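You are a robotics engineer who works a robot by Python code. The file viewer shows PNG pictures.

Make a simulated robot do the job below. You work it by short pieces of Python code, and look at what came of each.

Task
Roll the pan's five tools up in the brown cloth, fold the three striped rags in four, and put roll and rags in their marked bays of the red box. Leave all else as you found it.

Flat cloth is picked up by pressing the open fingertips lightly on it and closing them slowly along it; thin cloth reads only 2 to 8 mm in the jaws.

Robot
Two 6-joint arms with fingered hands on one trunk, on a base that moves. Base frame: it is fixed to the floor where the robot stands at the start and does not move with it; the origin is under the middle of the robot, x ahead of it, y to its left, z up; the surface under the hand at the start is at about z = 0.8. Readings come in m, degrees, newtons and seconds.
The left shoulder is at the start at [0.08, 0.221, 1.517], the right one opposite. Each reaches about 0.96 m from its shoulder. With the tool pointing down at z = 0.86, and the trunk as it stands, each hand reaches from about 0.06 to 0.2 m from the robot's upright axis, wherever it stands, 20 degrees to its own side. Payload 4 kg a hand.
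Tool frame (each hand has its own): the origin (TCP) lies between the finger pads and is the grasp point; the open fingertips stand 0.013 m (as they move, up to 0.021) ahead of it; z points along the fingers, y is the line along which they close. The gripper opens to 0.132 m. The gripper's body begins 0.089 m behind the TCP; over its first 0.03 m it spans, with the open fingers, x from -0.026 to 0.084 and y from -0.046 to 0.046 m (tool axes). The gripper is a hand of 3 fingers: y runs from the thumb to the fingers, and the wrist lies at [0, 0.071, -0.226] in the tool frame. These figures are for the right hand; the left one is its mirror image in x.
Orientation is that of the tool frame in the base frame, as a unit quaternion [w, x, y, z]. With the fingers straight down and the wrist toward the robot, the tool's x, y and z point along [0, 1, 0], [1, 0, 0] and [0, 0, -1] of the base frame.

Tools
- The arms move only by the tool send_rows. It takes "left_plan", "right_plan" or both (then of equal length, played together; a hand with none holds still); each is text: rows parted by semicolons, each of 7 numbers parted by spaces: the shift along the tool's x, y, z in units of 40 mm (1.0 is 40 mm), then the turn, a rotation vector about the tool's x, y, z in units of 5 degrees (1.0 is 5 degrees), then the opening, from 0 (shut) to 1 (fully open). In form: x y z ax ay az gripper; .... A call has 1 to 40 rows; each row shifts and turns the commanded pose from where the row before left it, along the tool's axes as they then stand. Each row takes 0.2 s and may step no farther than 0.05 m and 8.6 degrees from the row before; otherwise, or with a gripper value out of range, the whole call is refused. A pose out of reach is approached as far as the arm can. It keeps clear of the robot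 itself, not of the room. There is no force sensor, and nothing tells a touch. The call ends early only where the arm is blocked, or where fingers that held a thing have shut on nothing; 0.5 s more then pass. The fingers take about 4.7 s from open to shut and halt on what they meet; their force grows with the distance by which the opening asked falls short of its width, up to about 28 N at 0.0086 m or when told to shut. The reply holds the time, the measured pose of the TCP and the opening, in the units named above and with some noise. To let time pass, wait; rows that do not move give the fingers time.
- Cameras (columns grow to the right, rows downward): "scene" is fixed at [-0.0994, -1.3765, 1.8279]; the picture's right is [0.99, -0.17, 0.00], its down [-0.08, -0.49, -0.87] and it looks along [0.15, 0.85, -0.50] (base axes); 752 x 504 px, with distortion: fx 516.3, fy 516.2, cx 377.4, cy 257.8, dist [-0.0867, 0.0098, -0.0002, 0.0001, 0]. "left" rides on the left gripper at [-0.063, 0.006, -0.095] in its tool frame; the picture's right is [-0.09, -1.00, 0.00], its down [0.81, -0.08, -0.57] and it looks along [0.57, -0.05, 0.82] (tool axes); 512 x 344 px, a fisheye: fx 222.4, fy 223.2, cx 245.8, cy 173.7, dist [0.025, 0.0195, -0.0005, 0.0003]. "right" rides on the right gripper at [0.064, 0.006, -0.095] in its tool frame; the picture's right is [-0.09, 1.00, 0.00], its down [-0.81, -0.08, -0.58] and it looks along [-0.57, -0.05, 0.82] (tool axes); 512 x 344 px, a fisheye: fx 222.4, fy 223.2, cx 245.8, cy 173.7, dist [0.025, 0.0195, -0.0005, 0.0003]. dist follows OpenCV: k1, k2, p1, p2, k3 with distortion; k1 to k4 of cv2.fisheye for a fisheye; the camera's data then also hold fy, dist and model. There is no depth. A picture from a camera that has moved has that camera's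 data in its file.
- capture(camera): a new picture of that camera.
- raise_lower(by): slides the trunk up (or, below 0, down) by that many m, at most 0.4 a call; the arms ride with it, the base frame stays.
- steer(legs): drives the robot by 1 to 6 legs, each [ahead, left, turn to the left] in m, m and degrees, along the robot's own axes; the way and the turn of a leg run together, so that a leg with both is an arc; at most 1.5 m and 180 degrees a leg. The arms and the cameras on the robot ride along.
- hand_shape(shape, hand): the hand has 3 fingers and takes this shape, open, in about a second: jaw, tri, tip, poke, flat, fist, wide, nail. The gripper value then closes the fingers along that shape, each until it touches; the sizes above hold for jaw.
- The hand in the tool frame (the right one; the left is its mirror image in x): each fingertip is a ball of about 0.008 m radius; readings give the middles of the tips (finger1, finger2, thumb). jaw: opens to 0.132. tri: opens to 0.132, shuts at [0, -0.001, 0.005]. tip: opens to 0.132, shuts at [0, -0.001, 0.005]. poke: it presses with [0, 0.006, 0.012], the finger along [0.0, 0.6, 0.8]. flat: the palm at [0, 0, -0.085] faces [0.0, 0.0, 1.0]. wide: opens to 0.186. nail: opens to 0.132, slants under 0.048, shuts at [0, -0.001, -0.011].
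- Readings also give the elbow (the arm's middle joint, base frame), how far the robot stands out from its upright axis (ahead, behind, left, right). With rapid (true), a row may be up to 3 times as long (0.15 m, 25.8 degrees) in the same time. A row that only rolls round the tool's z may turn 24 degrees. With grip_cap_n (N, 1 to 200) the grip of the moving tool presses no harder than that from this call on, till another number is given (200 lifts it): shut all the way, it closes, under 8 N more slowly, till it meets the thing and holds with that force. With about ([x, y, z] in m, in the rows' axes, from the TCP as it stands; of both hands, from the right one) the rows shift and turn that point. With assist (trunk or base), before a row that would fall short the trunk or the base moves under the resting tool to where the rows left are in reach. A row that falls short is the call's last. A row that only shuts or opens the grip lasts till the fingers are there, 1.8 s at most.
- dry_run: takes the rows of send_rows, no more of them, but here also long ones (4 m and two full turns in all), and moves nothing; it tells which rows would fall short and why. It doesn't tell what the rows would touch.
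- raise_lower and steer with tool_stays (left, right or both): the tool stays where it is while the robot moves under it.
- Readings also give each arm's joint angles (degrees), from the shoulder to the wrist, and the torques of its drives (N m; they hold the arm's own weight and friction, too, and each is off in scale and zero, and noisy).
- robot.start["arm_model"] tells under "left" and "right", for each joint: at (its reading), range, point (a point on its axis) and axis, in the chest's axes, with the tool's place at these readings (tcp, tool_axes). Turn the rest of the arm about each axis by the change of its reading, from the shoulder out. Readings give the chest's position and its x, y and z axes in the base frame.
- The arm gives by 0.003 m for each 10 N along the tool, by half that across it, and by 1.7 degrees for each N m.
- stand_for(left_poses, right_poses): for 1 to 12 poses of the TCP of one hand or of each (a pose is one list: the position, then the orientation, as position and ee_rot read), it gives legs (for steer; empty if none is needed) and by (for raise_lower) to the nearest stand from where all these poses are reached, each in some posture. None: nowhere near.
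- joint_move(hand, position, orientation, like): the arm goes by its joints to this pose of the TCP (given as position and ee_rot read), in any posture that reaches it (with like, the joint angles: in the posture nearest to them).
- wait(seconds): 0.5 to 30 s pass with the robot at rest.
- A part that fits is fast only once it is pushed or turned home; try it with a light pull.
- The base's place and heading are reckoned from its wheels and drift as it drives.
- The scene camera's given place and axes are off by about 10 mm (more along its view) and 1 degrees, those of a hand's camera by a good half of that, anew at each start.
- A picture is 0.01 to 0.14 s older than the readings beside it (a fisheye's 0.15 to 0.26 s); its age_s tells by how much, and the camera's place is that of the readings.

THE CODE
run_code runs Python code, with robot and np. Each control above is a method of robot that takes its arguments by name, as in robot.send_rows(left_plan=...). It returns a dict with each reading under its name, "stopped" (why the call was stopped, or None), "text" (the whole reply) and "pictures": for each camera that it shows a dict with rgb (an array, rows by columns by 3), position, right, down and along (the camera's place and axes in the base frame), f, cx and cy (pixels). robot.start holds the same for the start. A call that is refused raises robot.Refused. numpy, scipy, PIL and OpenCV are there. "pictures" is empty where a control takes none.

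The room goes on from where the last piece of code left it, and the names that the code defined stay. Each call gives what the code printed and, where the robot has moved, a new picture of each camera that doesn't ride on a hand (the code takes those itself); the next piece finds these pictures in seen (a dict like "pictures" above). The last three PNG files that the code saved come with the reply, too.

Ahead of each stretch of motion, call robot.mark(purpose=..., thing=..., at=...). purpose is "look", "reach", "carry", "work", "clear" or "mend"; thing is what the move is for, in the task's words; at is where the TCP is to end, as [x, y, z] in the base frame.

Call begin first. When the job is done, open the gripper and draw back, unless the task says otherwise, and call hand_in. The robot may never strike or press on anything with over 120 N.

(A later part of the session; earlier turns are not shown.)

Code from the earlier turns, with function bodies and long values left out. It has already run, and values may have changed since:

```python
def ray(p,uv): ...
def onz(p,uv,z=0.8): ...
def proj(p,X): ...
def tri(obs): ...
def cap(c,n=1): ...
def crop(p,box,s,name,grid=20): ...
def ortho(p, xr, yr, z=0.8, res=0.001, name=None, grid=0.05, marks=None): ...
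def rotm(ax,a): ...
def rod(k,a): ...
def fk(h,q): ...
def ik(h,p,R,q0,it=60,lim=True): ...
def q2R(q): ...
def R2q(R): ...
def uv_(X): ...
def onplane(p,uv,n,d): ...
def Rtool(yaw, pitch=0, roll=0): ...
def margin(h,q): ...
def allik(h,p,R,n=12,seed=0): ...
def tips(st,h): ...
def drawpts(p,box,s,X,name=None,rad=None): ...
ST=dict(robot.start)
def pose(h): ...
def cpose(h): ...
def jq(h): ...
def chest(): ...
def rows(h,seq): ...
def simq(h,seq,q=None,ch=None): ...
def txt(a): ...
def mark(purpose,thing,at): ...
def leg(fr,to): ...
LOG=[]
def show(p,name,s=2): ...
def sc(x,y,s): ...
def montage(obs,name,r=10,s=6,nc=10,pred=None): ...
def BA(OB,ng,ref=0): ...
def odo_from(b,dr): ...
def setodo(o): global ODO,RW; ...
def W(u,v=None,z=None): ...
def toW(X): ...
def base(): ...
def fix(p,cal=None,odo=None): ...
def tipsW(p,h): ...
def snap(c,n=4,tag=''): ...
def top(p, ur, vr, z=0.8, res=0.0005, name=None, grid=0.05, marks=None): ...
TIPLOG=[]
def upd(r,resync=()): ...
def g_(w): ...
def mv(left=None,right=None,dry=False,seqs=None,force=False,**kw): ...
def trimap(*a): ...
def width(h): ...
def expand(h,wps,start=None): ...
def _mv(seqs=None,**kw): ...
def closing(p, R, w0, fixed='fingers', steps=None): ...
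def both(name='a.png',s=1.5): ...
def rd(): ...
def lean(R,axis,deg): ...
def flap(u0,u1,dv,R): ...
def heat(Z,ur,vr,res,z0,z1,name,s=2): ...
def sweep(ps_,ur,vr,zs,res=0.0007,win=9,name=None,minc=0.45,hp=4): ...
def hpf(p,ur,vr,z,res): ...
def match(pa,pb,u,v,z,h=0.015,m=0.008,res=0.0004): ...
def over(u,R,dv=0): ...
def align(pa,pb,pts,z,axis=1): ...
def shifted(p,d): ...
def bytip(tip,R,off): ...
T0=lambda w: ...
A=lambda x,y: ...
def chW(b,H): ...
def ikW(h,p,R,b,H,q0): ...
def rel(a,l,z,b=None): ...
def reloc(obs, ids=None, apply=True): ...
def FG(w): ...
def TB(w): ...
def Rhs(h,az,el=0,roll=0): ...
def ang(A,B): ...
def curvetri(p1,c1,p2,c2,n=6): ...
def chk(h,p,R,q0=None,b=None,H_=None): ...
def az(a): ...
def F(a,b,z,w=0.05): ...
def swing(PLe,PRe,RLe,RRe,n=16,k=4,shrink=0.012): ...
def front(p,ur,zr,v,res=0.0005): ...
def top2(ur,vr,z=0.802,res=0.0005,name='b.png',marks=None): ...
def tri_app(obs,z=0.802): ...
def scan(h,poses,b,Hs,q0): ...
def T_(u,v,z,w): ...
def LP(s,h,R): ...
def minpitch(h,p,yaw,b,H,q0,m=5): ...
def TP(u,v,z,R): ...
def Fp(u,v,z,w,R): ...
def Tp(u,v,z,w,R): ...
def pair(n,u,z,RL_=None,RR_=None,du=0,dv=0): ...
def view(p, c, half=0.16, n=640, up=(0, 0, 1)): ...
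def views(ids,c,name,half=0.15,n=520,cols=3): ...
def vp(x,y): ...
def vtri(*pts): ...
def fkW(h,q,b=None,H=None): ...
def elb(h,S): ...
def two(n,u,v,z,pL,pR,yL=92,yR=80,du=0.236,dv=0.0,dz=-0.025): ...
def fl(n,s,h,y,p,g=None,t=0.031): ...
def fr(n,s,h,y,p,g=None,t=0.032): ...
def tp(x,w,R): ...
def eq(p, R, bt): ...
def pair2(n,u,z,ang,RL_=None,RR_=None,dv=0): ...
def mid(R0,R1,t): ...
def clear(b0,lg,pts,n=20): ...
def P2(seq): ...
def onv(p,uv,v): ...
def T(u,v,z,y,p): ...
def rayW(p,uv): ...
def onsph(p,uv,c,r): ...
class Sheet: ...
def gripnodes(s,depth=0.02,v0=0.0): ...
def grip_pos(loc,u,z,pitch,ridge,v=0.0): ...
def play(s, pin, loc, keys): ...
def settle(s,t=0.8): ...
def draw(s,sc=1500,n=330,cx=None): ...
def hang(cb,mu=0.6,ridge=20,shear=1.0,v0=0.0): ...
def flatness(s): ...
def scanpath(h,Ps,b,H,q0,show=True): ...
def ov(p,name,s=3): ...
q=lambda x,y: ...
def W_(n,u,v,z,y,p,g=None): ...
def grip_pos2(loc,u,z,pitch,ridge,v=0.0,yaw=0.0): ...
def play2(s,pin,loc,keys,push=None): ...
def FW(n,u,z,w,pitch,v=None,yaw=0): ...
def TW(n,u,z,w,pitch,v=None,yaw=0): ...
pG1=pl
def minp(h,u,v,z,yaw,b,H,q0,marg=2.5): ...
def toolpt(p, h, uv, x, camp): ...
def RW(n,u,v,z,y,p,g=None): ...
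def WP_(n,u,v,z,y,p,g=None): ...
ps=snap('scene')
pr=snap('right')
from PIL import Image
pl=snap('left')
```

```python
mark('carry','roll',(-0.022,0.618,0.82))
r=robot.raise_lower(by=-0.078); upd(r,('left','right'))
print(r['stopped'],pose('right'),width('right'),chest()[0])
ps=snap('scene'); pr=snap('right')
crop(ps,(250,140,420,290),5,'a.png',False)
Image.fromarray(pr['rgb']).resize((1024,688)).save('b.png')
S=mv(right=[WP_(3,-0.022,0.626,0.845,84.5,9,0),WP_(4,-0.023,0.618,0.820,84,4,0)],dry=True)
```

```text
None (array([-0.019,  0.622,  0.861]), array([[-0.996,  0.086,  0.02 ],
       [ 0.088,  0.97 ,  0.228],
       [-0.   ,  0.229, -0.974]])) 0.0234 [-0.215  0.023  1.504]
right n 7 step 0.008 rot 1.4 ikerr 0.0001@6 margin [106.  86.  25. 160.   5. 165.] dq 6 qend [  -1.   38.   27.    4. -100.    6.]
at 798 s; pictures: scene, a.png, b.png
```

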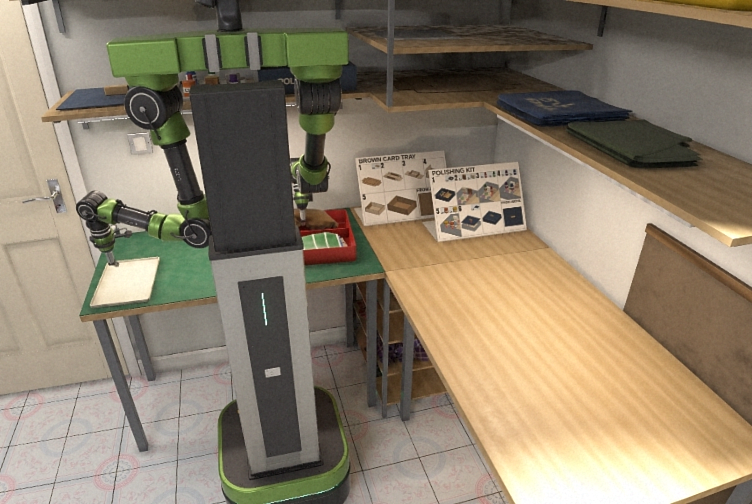

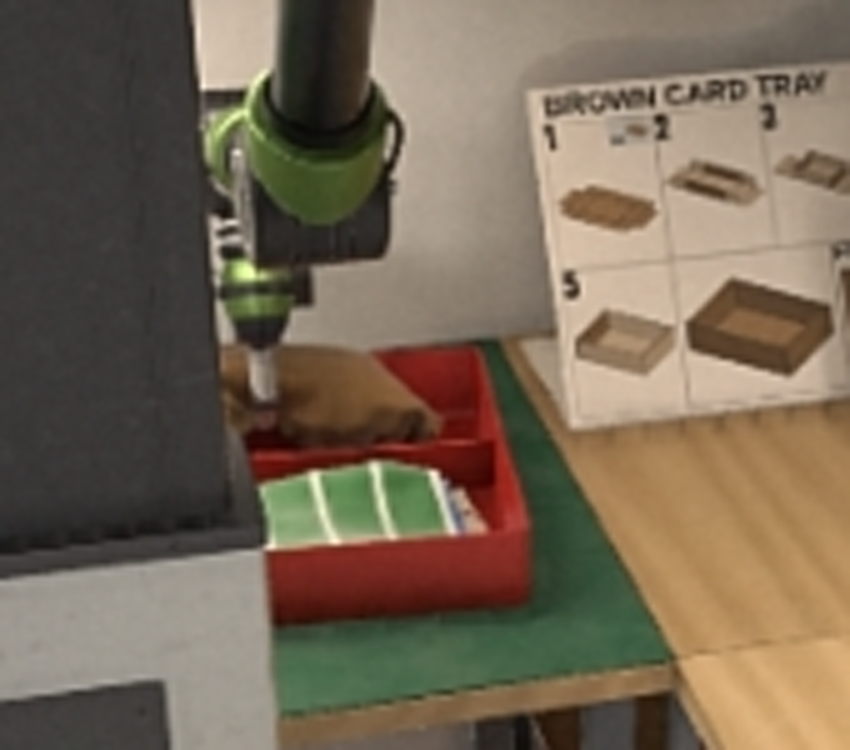

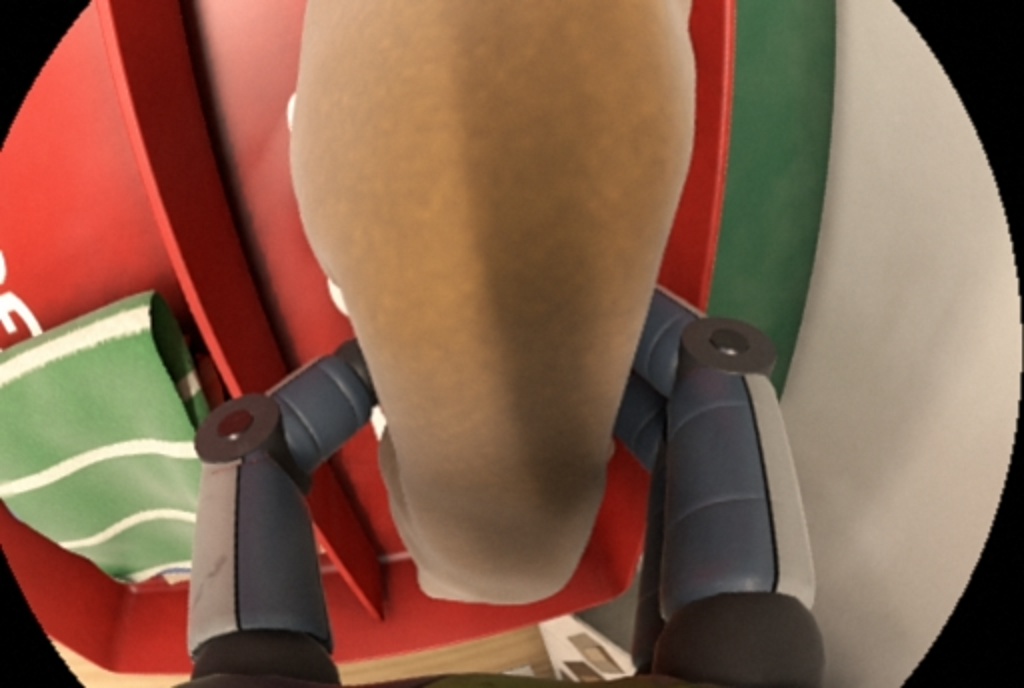

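```python
r=mv(right=[WP_(3,-0.022,0.624,0.845,84.5,9,0),WP_(4,-0.023,0.618,0.821,84,4,0)])
print(pose('right'),width('right'),chest()[0],jq('right'))
ps=snap('scene'); pr=snap('right')
crop(ps,(250,140,420,290),5,'a.png',False)
Image.fromarray(pr['rgb']).resize((1024,688)).save('b.png')
print({k:v for k,v in ST.items() if 'right' in k})
```

```text
right t 799.6 at [-0.023  0.619  0.822] err mm [0.2 0.7 0.8] deg 0.1 w 0.023 q [  -1.   36.   30.    4. -102.    6.]
(array([-0.023,  0.619,  0.822]), array([[-0.995,  0.104,  0.005],
       [ 0.104,  0.992,  0.07 ],
       [ 0.002,  0.07 , -0.998]])) 0.023 [-0.215  0.023  1.504] [  -0.9   36.4   30.1    4.1 -102.1    6.2]
{'right_position': [-0.0288, 0.6053, 0.8218], 'right_ee_rot': [0.0, 0.033, 0.999, 0.035], 'right_gripper_width': 0.023, 'right_shape': 'jaw', 'right_fingertips': [[0.0117, 0.0159, 0.0044], [-0.0123, 0.016, 0.0041], [0.0004, -0.0176, 0.0022]], 'right_joint angles': [-0.9, 36.4, 0.0, 30.1, 4.1, -102.1, 6.2], 'right_joint torques': [2.86, 25.72, 0.19, 4.71, -0.17, -0.92, -0.08], 'right_elbow': [-0.009, 0.36, 1.225], "right joints allow a turn about the tool's z of": [160.0, -180.0], 'stopped in row 6 (right hand)': 'the held thing left the tool; the commanded pose is now the measured one', 'stopped in row 7 (right hand)': 'the held thing left the tool; the commanded pose is now the measured one'}
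at 800 s; pictures: scene, a.png, b.png
```

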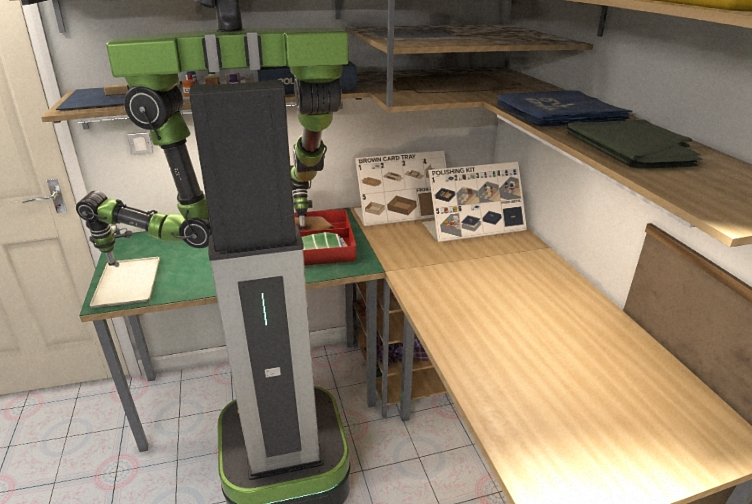

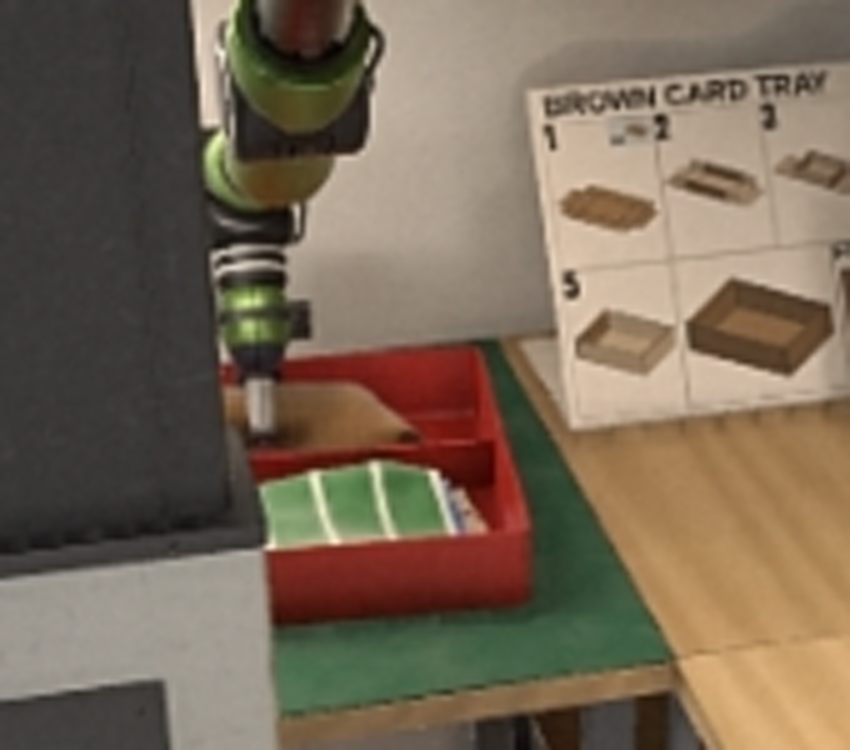

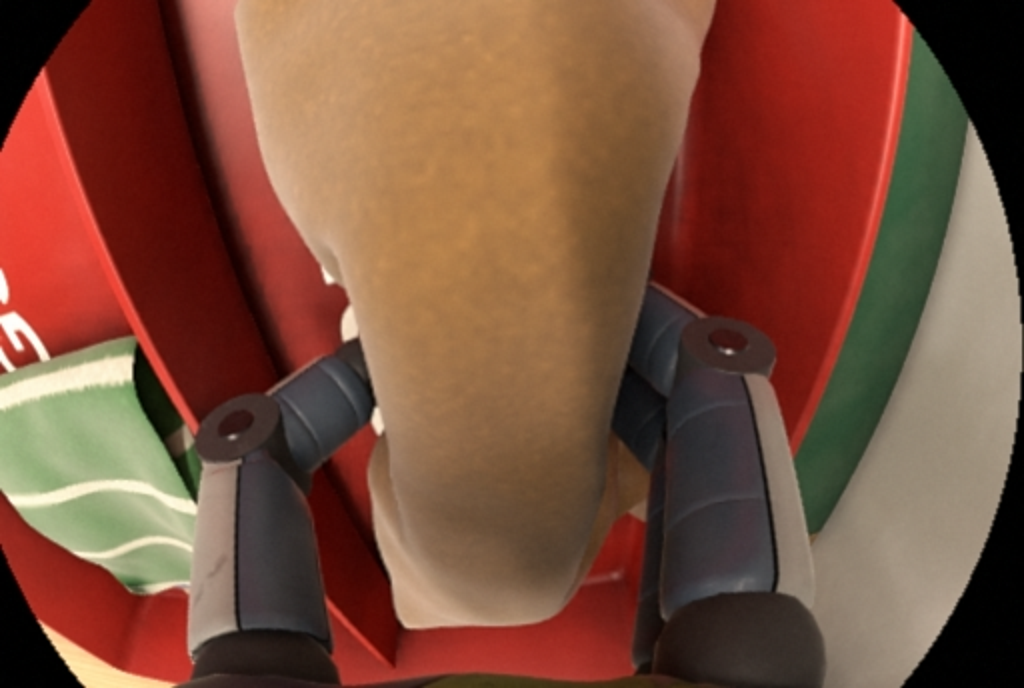

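```python
print('div',onz(pr,np.array([[42,72],[90,230],[140,340],[195,420]])/2,0.861).round(3))
print('far',onz(pr,np.array([[905,20],[890,170],[860,300],[800,440]])/2,0.875).round(3))
S=mv(right=[WP_(2,-0.023,0.619,0.822,84,4,g_(0.088)),WP_(4,-0.023,0.619,0.86,84,12,g_(0.088)),WP_(5,-0.025,0.60,0.93,84,27,g_(0.09)),WP_(5,-0.02,0.52,0.98,84,35,g_(0.11))],dry=True)
```

```text
div [[-0.11   0.565  0.861]
 [-0.083  0.561  0.861]
 [-0.06   0.558  0.861]
 [-0.039  0.558  0.861]]
far [[-0.089  0.686  0.875]
 [-0.068  0.685  0.875]
 [-0.047  0.684  0.875]
 [-0.015  0.68   0.875]]
right n 16 step 0.023 rot 3.0 ikerr 0.0024@13 margin [104.  59.  25. 160.   0. 162.] dq 9 qend [  -3.   -7.  116.    1. -114.   10.]
at 800 s; pictures: scene
```

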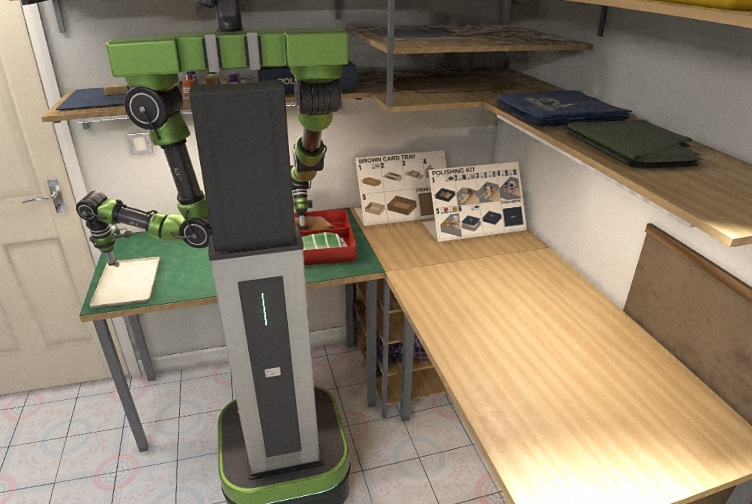

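```python
for px in ([[44,116]],[[44,121]],[[345,98]],[[70,91]]):
    d=ray(ps,np.array(px,float))[0]; o=np.array(ps['position'])
    print(px,[ (o+d*(v-o[1])/d[1]).round(3).tolist() for v in (0.48,0.53,0.58,0.775)])
b=base()
poses=[(np.array([-0.023,0.619,0.822]),Rtool(84,4)),(np.array([-0.023,0.619,0.85]),Rtool(84,7)),(np.array([-0.023,0.619,0.87]),Rtool(84,12)),(np.array([-0.023,0.615,0.90]),Rtool(84,20)),(np.array([-0.023,0.60,0.93]),Rtool(84,29)),(np.array([-0.02,0.55,0.97]),Rtool(84,40))]
scan('right',poses,b,[1.504,1.55,1.58],jq('right'))
# finger tips vs opening
for h,s,w,t in TIPLOG[::max(1,len(TIPLOG)//400)]:
    if h=='right' and s=='jaw' and 0.06<w<0.095: print(w,t.tolist()); 
```

```text
[[44, 116]] [[-0.855, 0.48, 1.417], [-0.872, 0.53, 1.405], [-0.889, 0.58, 1.394], [-0.955, 0.775, 1.349]]
[[44, 121]] [[-0.86, 0.48, 1.401], [-0.877, 0.53, 1.389], [-0.894, 0.58, 1.377], [-0.96, 0.775, 1.33]]
[[345, 98]] [[0.143, 0.48, 1.399], [0.154, 0.53, 1.387], [0.164, 0.58, 1.375], [0.204, 0.775, 1.328]]
[[70, 91]] [[-0.756, 0.48, 1.489], [-0.77, 0.53, 1.479], [-0.785, 0.58, 1.47], [-0.84, 0.775, 1.432]]
1.504  | ok j5  11 | ok j5   4 | ok j5   2 | ok j5   1 | ok j5   4 | ok j5   8
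1.55  | NO j5  18 | ok j5  16 | ok j5  11 | ok j5   9 | ok j5  11 | ok j5  16
1.58  | NO j5  20 | NO j3   0 | NO j2   0 | NO j2   0 | NO j2   0 | NO j2   0
0.0745 [[0.0117, 0.0448, 0.0055], [-0.0124, 0.0447, 0.0046], [0.0003, -0.0472, 0.0046]]
0.0745 [[0.0117, 0.0448, 0.0055], [-0.0124, 0.0447, 0.0046], [0.0003, -0.0472, 0.0046]]
0.0737 [[0.0123, 0.0448, 0.0054], [-0.0117, 0.0454, 0.0059], [-0.0007, -0.0461, 0.0042]]
0.0757 [[0.0118, 0.0479, 0.0046], [-0.0113, 0.0487, 0.005], [0.0006, -0.0455, 0.0036]]
0.0601 [[0.0114, 0.0379, 0.0042], [-0.0117, 0.0376, 0.0046], [0.0003, -0.0391, 0.0042]]
0.0601 [[0.0114, 0.0379, 0.0042], [-0.0117, 0.0376, 0.0046], [0.0003, -0.0391, 0.0042]]
0.0601 [[0.0114, 0.0379, 0.0042], [-0.0117, 0.0376, 0.0046], [0.0003, -0.0391, 0.0042]]
0.0601 [[0.0114, 0.0379, 0.0042], [-0.0117, 0.0376, 0.0046], [0.0003, -0.0391, 0.0042]]
0.0601 [[0.0114, 0.0379, 0.0042], [-0.0117, 0.0376, 0.0046], [0.0003, -0.0391, 0.0042]]
0.0601 [[0.0114, 0.0379, 0.0042], [-0.0117, 0.0376, 0.0046], [0.0003, -0.0391, 0.0042]]
0.0601 [[0.0114, 0.0379, 0.0042], [-0.0117, 0.0376, 0.0046], [0.0003, -0.0391, 0.0042]]
0.069 [[0.0117, 0.0436, 0.0049], [-0.0109, 0.0433, 0.0048], [-0.0001, -0.0437, 0.0039]]
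0.069 [[0.0117, 0.0436, 0.0049], [-0.0109, 0.0433, 0.0048], [-0.0001, -0.0437, 0.0039]]
0.0601 [[0.0121, 0.038, 0.0055], [-0.0122, 0.0376, 0.0048], [-0.0003, -0.0398, 0.0036]]
0.0601 [[0.0121, 0.038, 0.0055], [-0.0122, 0.0376, 0.0048], [-0.0003, -0.0398, 0.0036]]
0.0601 [[0.0121, 0.038, 0.0055], [-0.0122, 0.0376, 0.0048], [-0.0003, -0.0398, 0.0036]]
0.0601 [[0.0121, 0.038, 0.0055], [-0.0122, 0.0376, 0.0048], [-0.0003, -0.0398, 0.0036]]
0.0601 [[0.0121, 0.038, 0.0055], [-0.0122, 0.0376, 0.0048], [-0.0003, -0.0398, 0.0036]]
0.0601 [[0.0121, 0.038, 0.0055], [-0.0122, 0.0376, 0.0048], [-0.0003, -0.0398, 0.0036]]
0.0601 [[0.0121, 0.038, 0.0055], [-0.0122, 0.0376, 0.0048], [-0.0003, -0.0398, 0.0036]]
0.0601 [[0.0121, 0.038, 0.0055], [-0.0122, 0.0376, 0.0048], [-0.0003, -0.0398, 0.0036]]
0.0601 [[0.0121, 0.038, 0.0055], [-0.0122, 0.0376, 0.0048], [-0.0003, -0.0398, 0.0036]]
0.0601 [[0.0121, 0.038, 0.0055], [-0.0122, 0.0376, 0.0048], [-0.0003, -0.0398, 0.0036]]
0.0601 [[0.0121, 0.038, 0.0055], [-0.0122, 0.0376, 0.0048], [-0.0003, -0.0398, 0.0036]]
0.0601 [[0.0121, 0.038, 0.0055], [-0.0122, 0.0376, 0.0048], [-0.0003, -0.0398, 0.0036]]
0.0601 [[0.0121, 0.038, 0.0055], [-0.0122, 0.0376, 0.0048], [-0.0003, -0.0398, 0.0036]]
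0.0601 [[0.0121, 0.038, 0.0055], [-0.0122, 0.0376, 0.0048], [-0.0003, -0.0398, 0.0036]]
0.0601 [[0.0121, 0.038, 0.0055], [-0.0122, 0.0376, 0.0048], [-0.0003, -0.0398, 0.0036]]
0.0601 [[0.0121, 0.038, 0.0055], [-0.0122, 0.0376, 0.0048], [-0.0003, -0.0398, 0.0036]]
0.0601 [[0.0121, 0.038, 0.0055], [-0.0122, 0.0376, 0.0048], [-0.0003, -0.0398, 0.0036]]
0.0601 [[0.0121, 0.038, 0.0055], [-0.0122, 0.0376, 0.0048], [-0.0003, -0.0398, 0.0036]]
0.0601 [[0.0121, 0.038, 0.0055], [-0.0122, 0.0376, 0.0048], [-0.0003, -0.0398, 0.0036]]
0.0601 [[0.0121, 0.038, 0.0055], [-0.0122, 0.0376, 0.0048], [-0.0003, -0.0398, 0.0036]]
0.0601 [[0.0121, 0.038, 0.0055], [-0.0122, 0.0376, 0.0048], [-0.0003, -0.0398, 0.0036]]
0.0601 [[0.0121, 0.038, 0.0055], [-0.0122, 0.0376, 0.0048], [-0.0003, -0.0398, 0.0036]]
0.0601 [[0.0121, 0.038, 0.0055], [-0.0122, 0.0376, 0.0048], [-0.0003, -0.0398, 0.0036]]
0.0655 [[0.0122, 0.0403, 0.0043], [-0.0124, 0.0408, 0.0055], [0.0, -0.0411, 0.0038]]
at 800 s; pictures: none, as the robot has not moved
```

```python
mark('clear','roll',(-0.023,0.619,0.92))
try:
    r=mv(right=[WP_(7,-0.023,0.619,0.822,84,4,g_(0.078)),WP_(2,-0.023,0.619,0.823,84,4,g_(0.078))])
except RuntimeError as e: print('err',e)
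print(pose('right')[0],width('right'),ST['right_fingertips'])
ps=snap('scene'); pr=snap('right')
crop(ps,(250,140,420,290),5,'a.png',False)
Image.fromarray(pr['rgb']).resize((1024,688)).save('b.png')
```

```text
right t 802.3 at [-0.023  0.619  0.822] err mm [ 0.1  0.  -0.6] deg 0.4 w 0.0803 q [  -1.   37.   29.    4. -102.    6.]
[-0.023  0.619  0.822] 0.0803 [[0.0125, 0.0468, 0.0049], [-0.0112, 0.047, 0.0046], [-0.0002, -0.0498, 0.0035]]
at 802 s; pictures: scene, a.png, b.png
```

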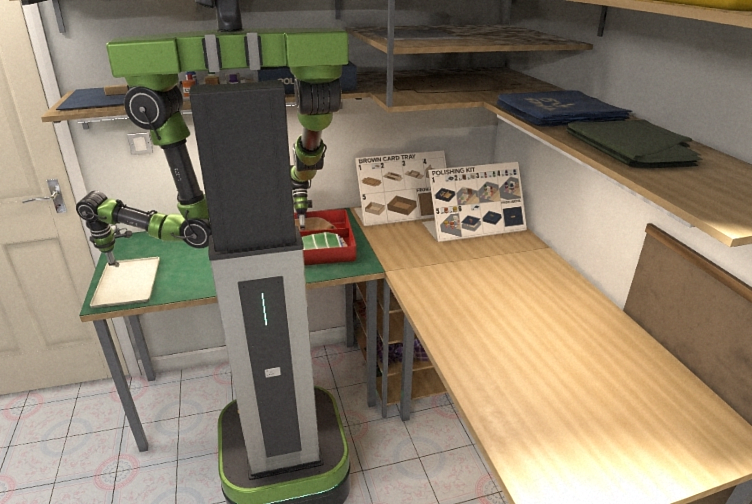

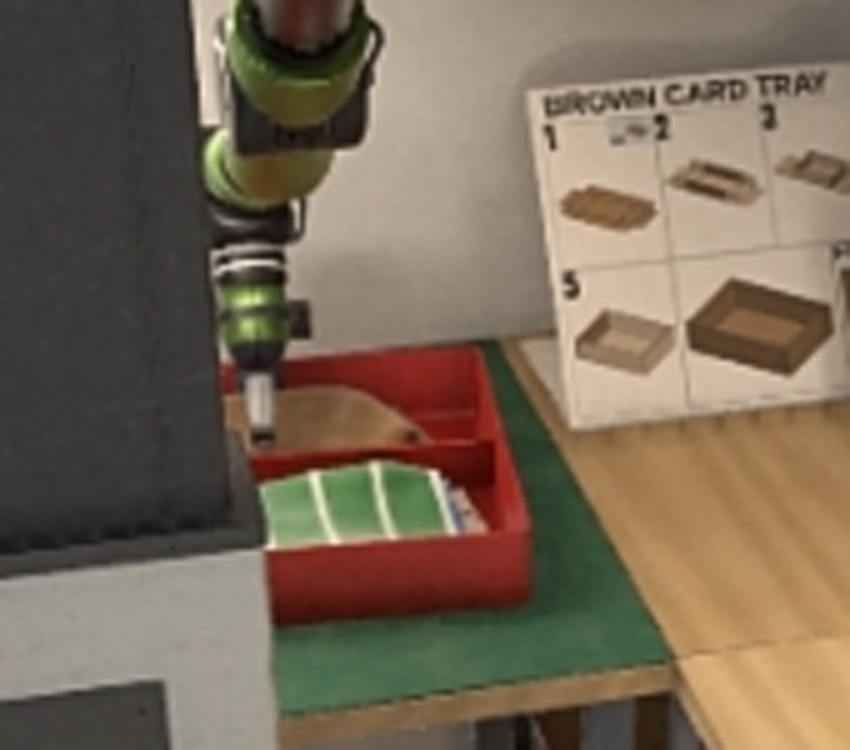

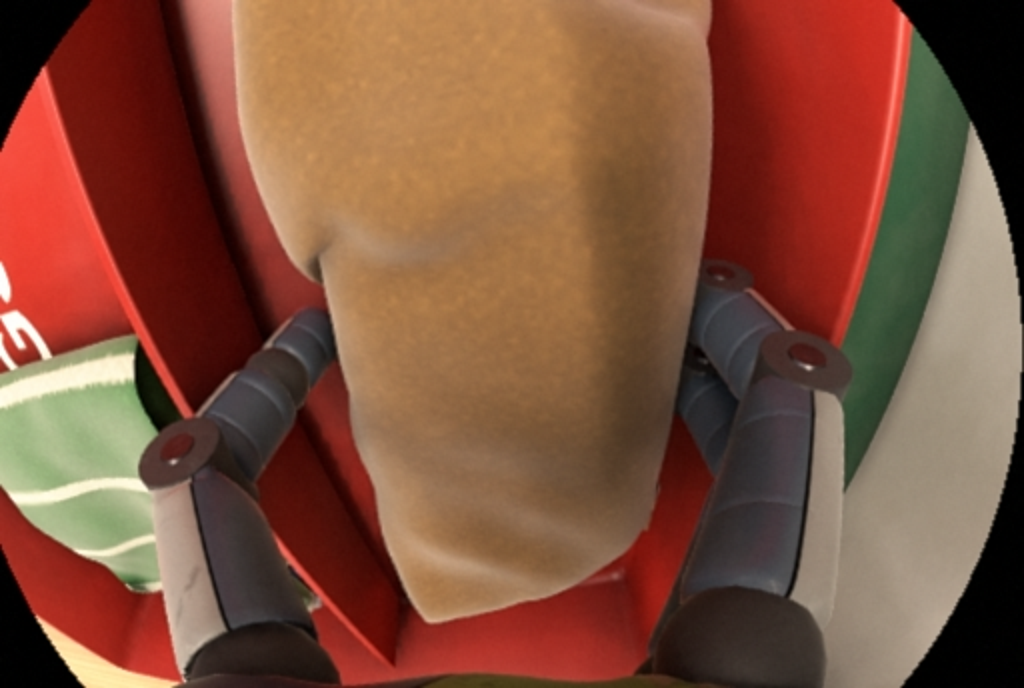

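```python
P,R=pose('right');o=np.array(pr['position'])
def ontoolx(px,x):
    d=ray(pr,np.array([px],float)/2)[0];ol=R.T@(o-P);dl=R.T@d
    return (ol+dl*(x-ol[0])/dl[0]).round(4)
for nm,px,x in (('fing knuckle',(808,356),0.021),('fing knuckle outer',(851,370),0.021),('fing dist',(722,272),0.021),('thumb knuckle',(178,450),0.009),('thumb outer',(139,465),0.009),('sil far',(700,290),0.012),('sil far',(682,370),-0.012),('sil near',(335,335),0.0)):
    q=ontoolx(px,x);print(nm,q,(P+R@q).round(3))
for z in (0.83,0.84,0.85):
    print(z,onz(pr,np.array([[710,100],[705,230],[697,300],[682,370],[660,490],[240,110],[322,280],[335,335],[355,430],[425,620],[648,528]])/2,z)[:,:2].round(3).tolist())
```

```text
fing knuckle [ 0.021  0.057 -0.05 ] [-0.038  0.675  0.876]
fing knuckle outer [ 0.021  0.064 -0.054] [-0.037  0.681  0.881]
fing dist [ 0.021  0.055 -0.018] [-0.038  0.675  0.844]
thumb knuckle [ 0.009 -0.06  -0.051] [-0.038  0.557  0.869]
thumb outer [ 0.009 -0.069 -0.055] [-0.039  0.548  0.873]
sil far [ 0.012  0.055 -0.009] [-0.029  0.674  0.835]
sil far [-0.012  0.053 -0.01 ] [-0.005  0.67   0.836]
sil near [ 0.    -0.042  0.002] [-0.027  0.577  0.817]
0.83 [[-0.073, 0.68], [-0.042, 0.678], [-0.023, 0.676], [-0.0, 0.673], [0.057, 0.67], [-0.092, 0.582], [-0.049, 0.586], [-0.034, 0.583], [-0.002, 0.576], [0.143, 0.552], [0.083, 0.666]]
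0.84 [[-0.074, 0.674], [-0.047, 0.672], [-0.03, 0.671], [-0.009, 0.668], [0.042, 0.665], [-0.091, 0.587], [-0.053, 0.59], [-0.04, 0.588], [-0.011, 0.581], [0.118, 0.56], [0.065, 0.662]]
0.85 [[-0.075, 0.668], [-0.051, 0.667], [-0.036, 0.666], [-0.018, 0.663], [0.026, 0.661], [-0.09, 0.592], [-0.057, 0.595], [-0.045, 0.593], [-0.02, 0.587], [0.094, 0.568], [0.047, 0.658]]
at 802 s; pictures: none, as the robot has not moved
```

```python
try:
    r=mv(right=[WP_(3,-0.023,0.622,0.836,84,7,g_(0.086)),WP_(3,-0.023,0.622,0.858,84,12,g_(0.09)),WP_(3,-0.023,0.620,0.885,84,19,g_(0.094))])
except RuntimeError as e: print('err',e)
print(pose('right')[0],width('right'),chest()[0])
ps=snap('scene'); pr=snap('right')
crop(ps,(250,140,420,290),5,'a.png',False)
Image.fromarray(pr['rgb']).resize((1024,688)).save('b.png')
```

```text
right t 804.8 at [-0.023  0.621  0.885] err mm [ 0.2  1.1 -0. ] deg 0.4 w 0.0944 q [  -2.   18.   72.    3. -111.    8.]
[-0.023  0.621  0.885] 0.0944 [-0.215  0.022  1.504]
at 805 s; pictures: scene, a.png, b.png
```

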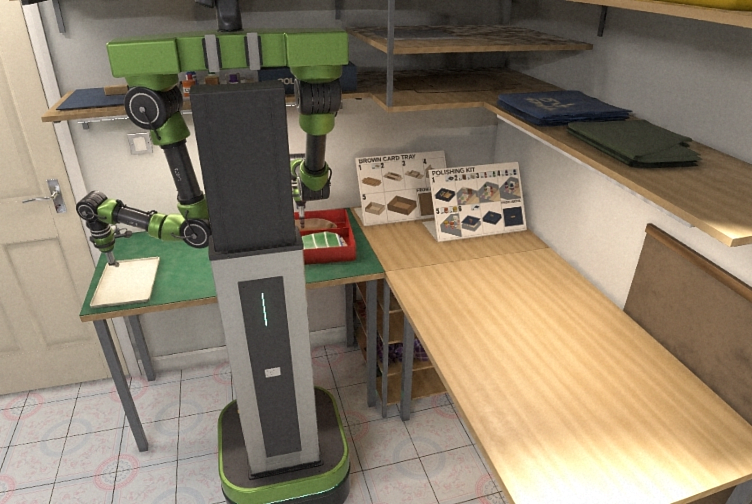

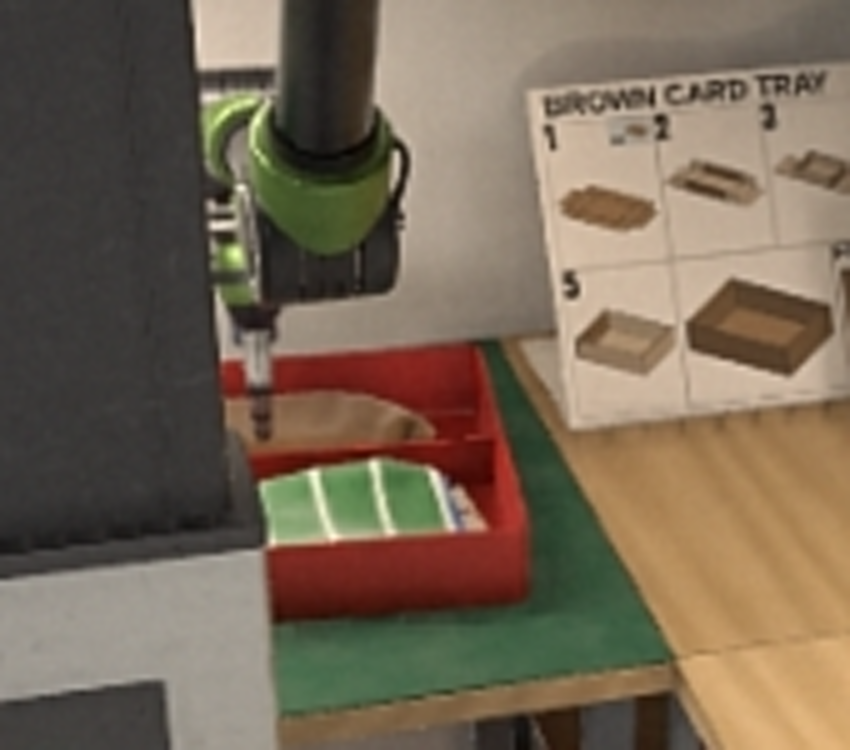

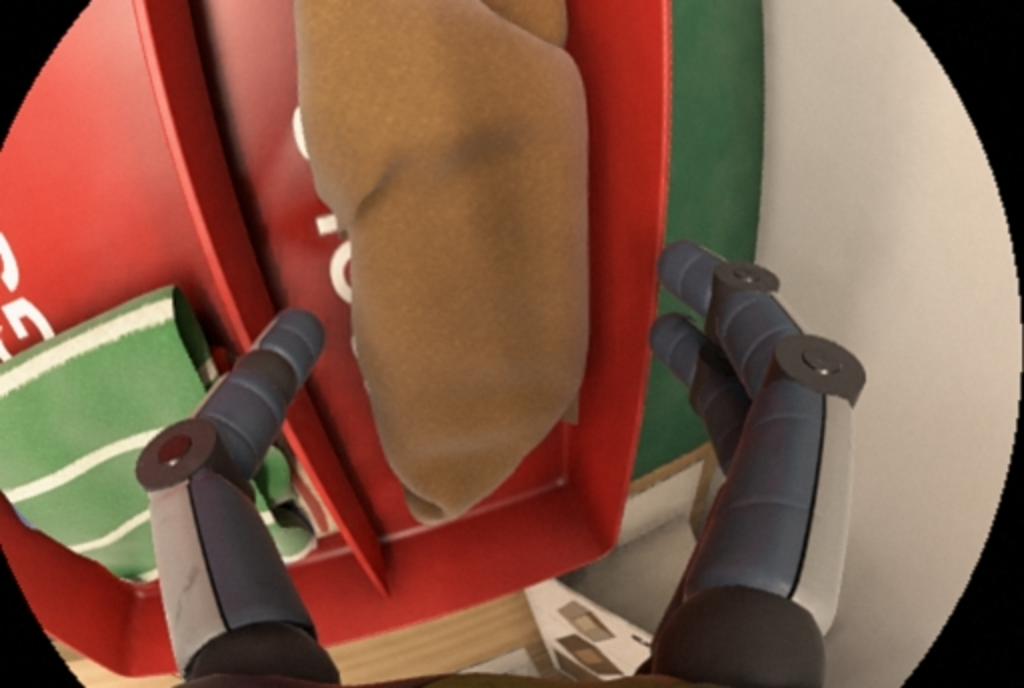

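```python
mark('clear','roll',(-0.14,0.52,1.03))
r=robot.raise_lower(by=0.11); upd(r,('left','right'))
print(r['stopped'],pose('right')[0],chest()[0])
pr1=snap('right')
wp=[WP_(6,-0.14,0.53,1.02,84,27,1.0)]
wl=[(6,None,None,1.0)]
S=mv(right=wp,left=wl,dry=True)
Image.fromarray(pr1['rgb']).resize((1024,688),Image.LANCZOS).save('b.png')
top(pr1,(-0.28,0.22),(0.35,0.75),z=0.83,res=0.0005,name='c.png')
```

```text
None [-0.023  0.62   0.968] [-0.215  0.023  1.587]
left n 6 step 0.000 rot 0.0 ikerr 0.0000@0 margin [ 37.  49.  25. 159.  11. 104.] dq 0 qend [  70.  -17.  122.    5. -104.  -68.]
right n 6 step 0.033 rot 1.4 ikerr 0.0000@2 margin [ 87.  68.  46. 158.   0. 144.] dq 6 qend [ -20.    2.  101.    6. -114.   28.]
at 807 s; pictures: scene, b.png, c.png
```

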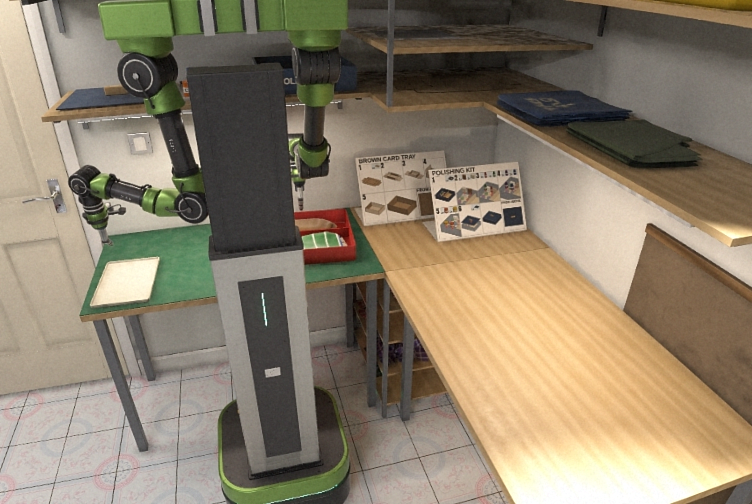

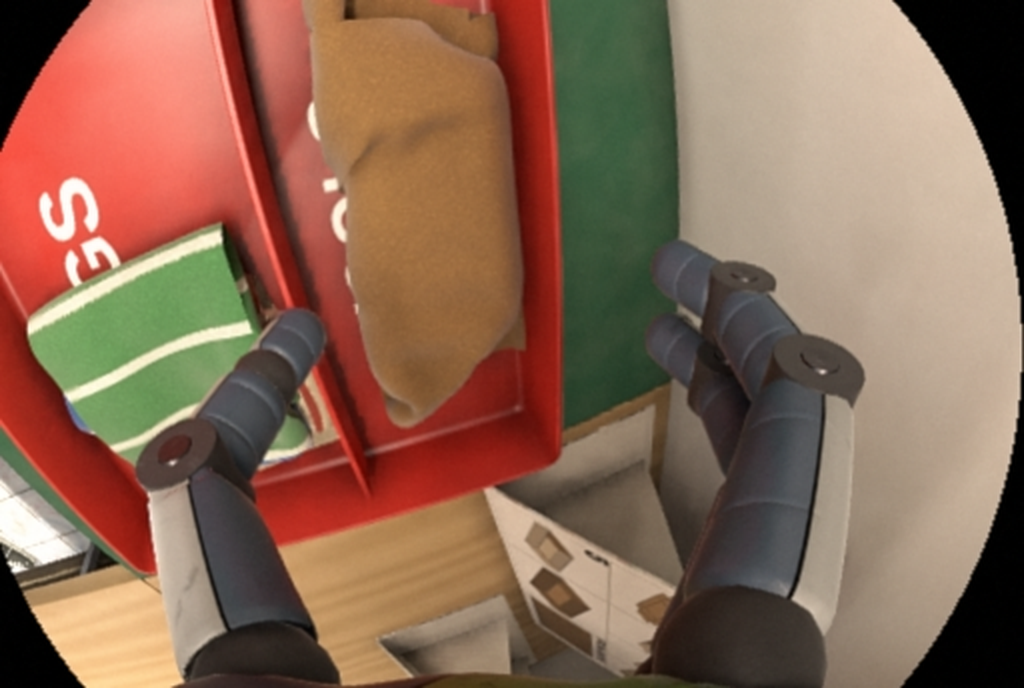

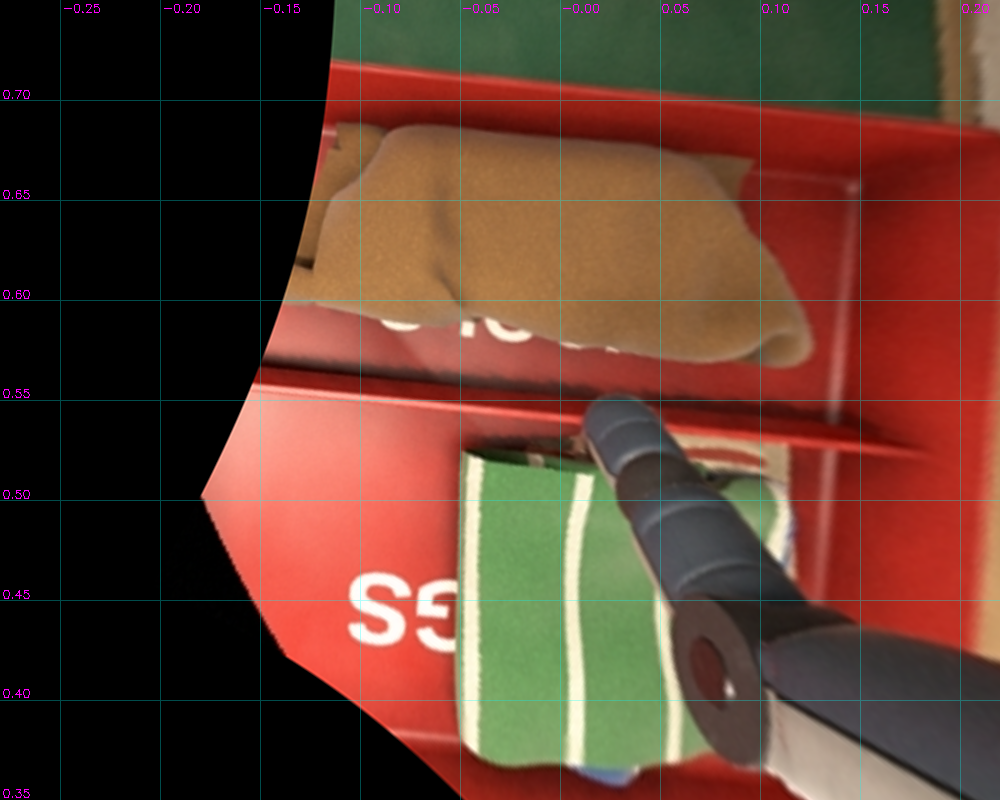

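```python
print(pose('right'))
wp=[WP_(7,-0.17,0.53,1.01,84,29,1.0)]
wl=[(7,None,None,1.0)]
S=mv(right=wp,left=wl,dry=True)
r=mv(right=wp,left=wl)
pr2=snap('right');ps=snap('scene')
Image.fromarray(pr2['rgb']).resize((1536,1032),Image.LANCZOS).save('b.png')
top(pr2,(-0.28,0.22),(0.35,0.75),z=0.83,res=0.0005,name='c.png')
```

```text
(array([-0.023,  0.62 ,  0.968]), array([[-0.995,  0.095,  0.034],
       [ 0.101,  0.943,  0.318],
       [-0.002,  0.32 , -0.947]]))
left n 7 step 0.000 rot 0.0 ikerr 0.0000@0 margin [ 37.  49.  25. 159.  11. 104.] dq 0 qend [  70.  -17.  122.    5. -104.  -68.]
right n 7 step 0.032 rot 1.5 ikerr 0.0000@2 margin [ 82.  69.  49. 158.   3. 140.] dq 5 qend [ -25.    3.   98.    6. -110.   32.]
left t 808.5 at [-0.701  0.325  1.065] err mm [-0.3 -0.2  0.4] deg 0.0 w 0.1314 q [  70.  -17.  123.    5. -104.  -69.]
right t 808.5 at [-0.17   0.531  1.011] err mm [0.5 0.5 0.7] deg 0.4 w 0.1318 q [ -25.    2.   99.    6. -110.   32.]
at 808 s; pictures: scene, b.png, c.png
```

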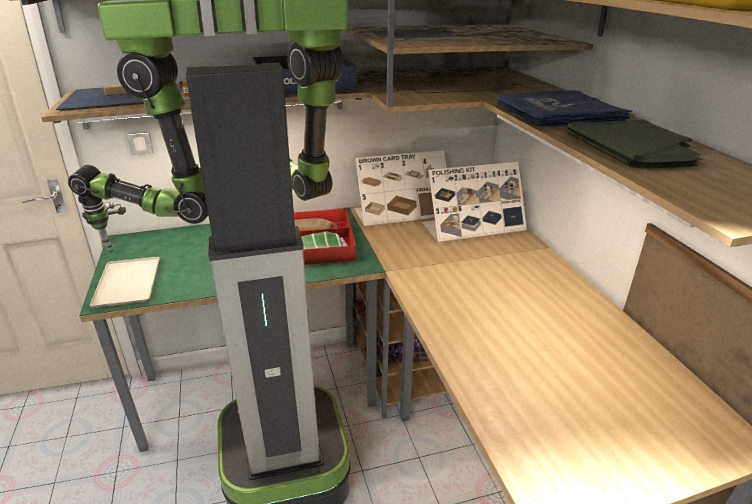

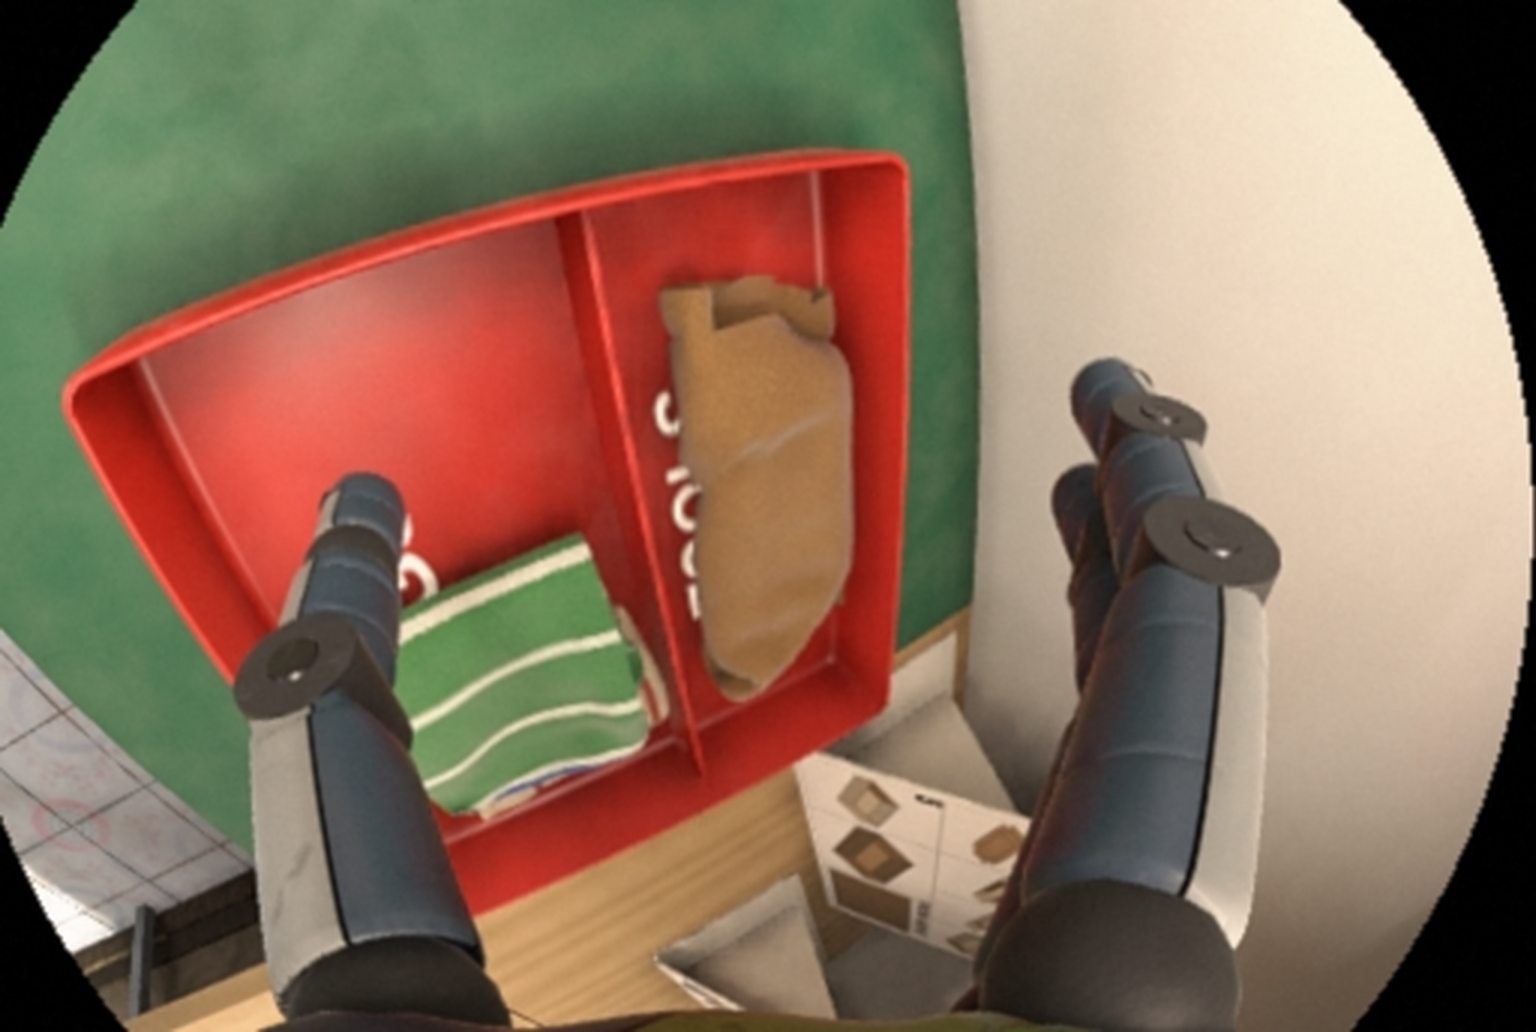

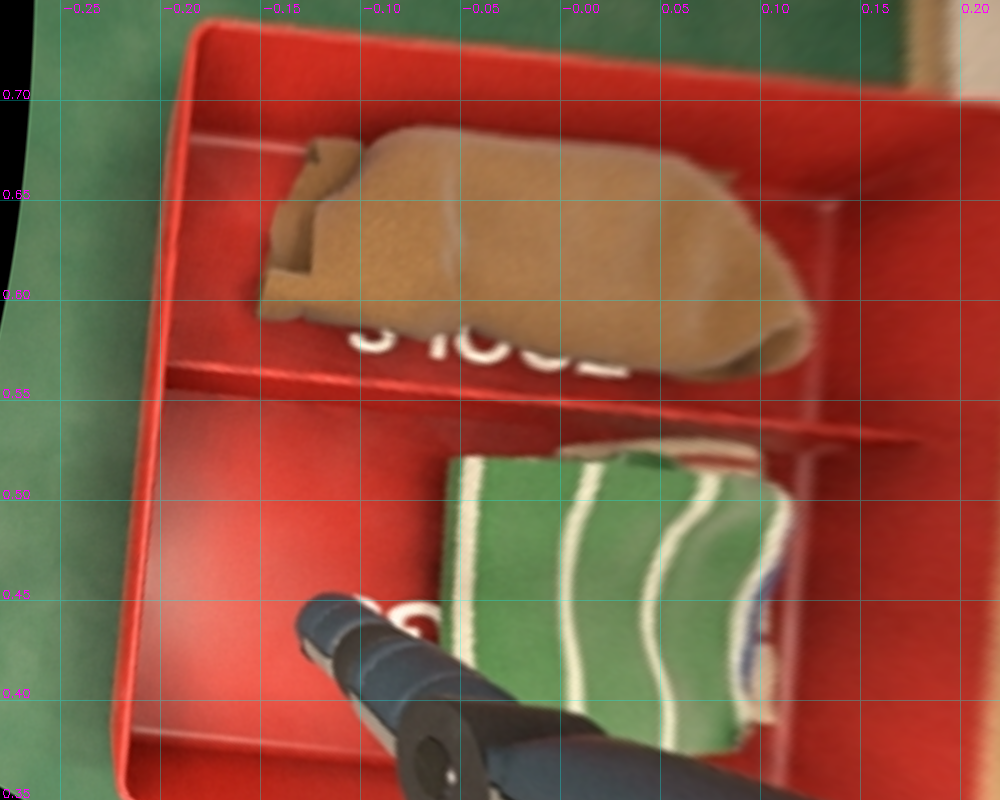

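```python
print(len(LOG))
for p in LOG[-60:]:
    print(p['id'],p['cam'],p.get('tag'),np.round(p['base'],2),np.round(p['position'],2), p['st'].get('time'))
crop(pr2,(200,80,310,245),7,'a.png',False)
```

```text
459
399 left  [ 0.07 -0.18 74.7 ] [0.18 0.09 0.88] None
400 scene  [ 0.07 -0.18 74.7 ] [-0.1  -1.38  1.83] None
401 left  [ 0.07 -0.18 74.7 ] [0.16 0.09 0.88] None
402 left  [ 0.07 -0.18 74.7 ] [0.18 0.09 0.93] None
403 scene  [ 0.07 -0.18 74.7 ] [-0.1  -1.38  1.83] None
404 left  [ 0.07 -0.18 74.7 ] [-0.18  0.39  1.05] None
405 scene  [ 0.07 -0.18 74.7 ] [-0.1  -1.38  1.83] None
406 left  [ 0.07 -0.18 74.7 ] [0.06 0.38 0.93] None
407 scene  [ 0.07 -0.18 74.7 ] [-0.1  -1.38  1.83] None
408 left  [ 0.07 -0.18 74.7 ] [0.03 0.37 1.01] None
409 scene  [ 0.07 -0.18 74.7 ] [-0.1  -1.38  1.83] None
410 left  [ 0.07 -0.18 74.7 ] [ 0.18 -0.11  0.93] None
411 scene  [ 0.07 -0.18 74.7 ] [-0.1  -1.38  1.83] None
412 left  [ 0.07 -0.18 74.7 ] [ 0.19 -0.11  0.88] None
413 scene  [ 0.07 -0.18 74.7 ] [-0.1  -1.38  1.83] None
414 left  [ 0.07 -0.18 74.7 ] [ 0.17 -0.11  0.88] None
415 left  [ 0.07 -0.18 74.7 ] [-0.18  0.39  1.05] None
416 scene  [ 0.07 -0.18 74.7 ] [-0.1  -1.38  1.83] None
417 left  [ 0.07 -0.18 74.7 ] [0.05 0.38 0.94] None
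418 scene  [ 0.07 -0.18 74.7 ] [-0.1  -1.38  1.83] None
419 left  [ 0.07 -0.18 74.7 ] [0.02 0.37 1.02] None
420 scene  [ 0.07 -0.18 74.7 ] [-0.1  -1.38  1.83] None
421 left  [ 0.07 -0.18 74.7 ] [0.14 0.38 1.  ] None
422 left  [ 0.07 -0.18 74.7 ] [0.14 0.41 0.94] None
423 left  [ 0.07 -0.18 74.7 ] [0.14 0.41 0.94] None
424 left  [ 0.07 -0.18 74.7 ] [0.12 0.45 0.95] None
425 left  [ 0.07 -0.18 74.7 ] [0.11 0.46 1.  ] None
426 left  [ 0.07 -0.18 74.7 ] [0.1  0.45 0.94] None
427 left  [ 0.07 -0.18 74.7 ] [0.11 0.44 0.93] None
428 left  [ 0.07 -0.18 74.7 ] [0.13 0.4  1.  ] None
429 left  [ 0.07 -0.18 74.7 ] [0.04 0.36 1.01] None
430 right  [ 0.07 -0.18 74.7 ] [-0.08  0.18  1.02] None
431 left  [-0.21  0.03 91.9 ] [-0.63  0.23  1.06] None
432 right  [-0.21  0.03 91.9 ] [-0.47  0.32  1.02] None
433 scene  [-0.21  0.03 91.9 ] [-0.1  -1.38  1.83] None
434 right  [-0.21  0.03 91.9 ] [-0.47  0.37  0.91] None
435 right  [-0.21  0.03 91.9 ] [-0.47  0.37  0.91] None
436 scene  [-0.21  0.03 91.9 ] [-0.1  -1.38  1.83] None
437 right  [-0.21  0.03 91.9 ] [-0.47  0.37  0.93] None
438 scene  [-0.21  0.03 91.9 ] [-0.1  -1.38  1.83] None
439 right  [-0.21  0.03 91.9 ] [-0.47  0.37  0.96] None
440 scene  [-0.21  0.03 91.9 ] [-0.1  -1.38  1.83] None
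441 right  [-0.21  0.03 91.9 ] [-0.47  0.37  1.04] None
442 scene  [-0.21  0.03 91.9 ] [-0.1  -1.38  1.83] None
443 right  [-0.21  0.03 91.9 ] [-0.09  0.6   1.03] None
444 scene  [-0.21  0.03 91.9 ] [-0.1  -1.38  1.83] None
445 scene  [-0.21  0.03 91.9 ] [-0.1  -1.38  1.83] None
446 right  [-0.21  0.03 91.9 ] [-0.09  0.6   1.03] None
447 left  [-0.21  0.03 91.9 ] [-0.63  0.23  1.13] None
448 scene  [-0.21  0.03 91.9 ] [-0.1  -1.38  1.83] None
449 right  [-0.21  0.03 91.9 ] [-0.09  0.6   0.95] None
450 scene  [-0.21  0.03 91.9 ] [-0.1  -1.38  1.83] None
451 right  [-0.21  0.03 91.9 ] [-0.09  0.61  0.92] None
452 scene  [-0.21  0.03 91.9 ] [-0.1  -1.38  1.83] None
453 right  [-0.21  0.03 91.9 ] [-0.09  0.61  0.92] None
454 scene  [-0.21  0.03 91.9 ] [-0.1  -1.38  1.83] None
455 right  [-0.21  0.03 91.9 ] [-0.09  0.59  0.98] None
456 right  [-0.21  0.03 91.9 ] [-0.09  0.59  1.06] None
457 right  [-0.21  0.03 91.9 ] [-0.24  0.47  1.1 ] None
458 scene  [-0.21  0.03 91.9 ] [-0.1  -1.38  1.83] None
at 808 s; pictures: a.png
```

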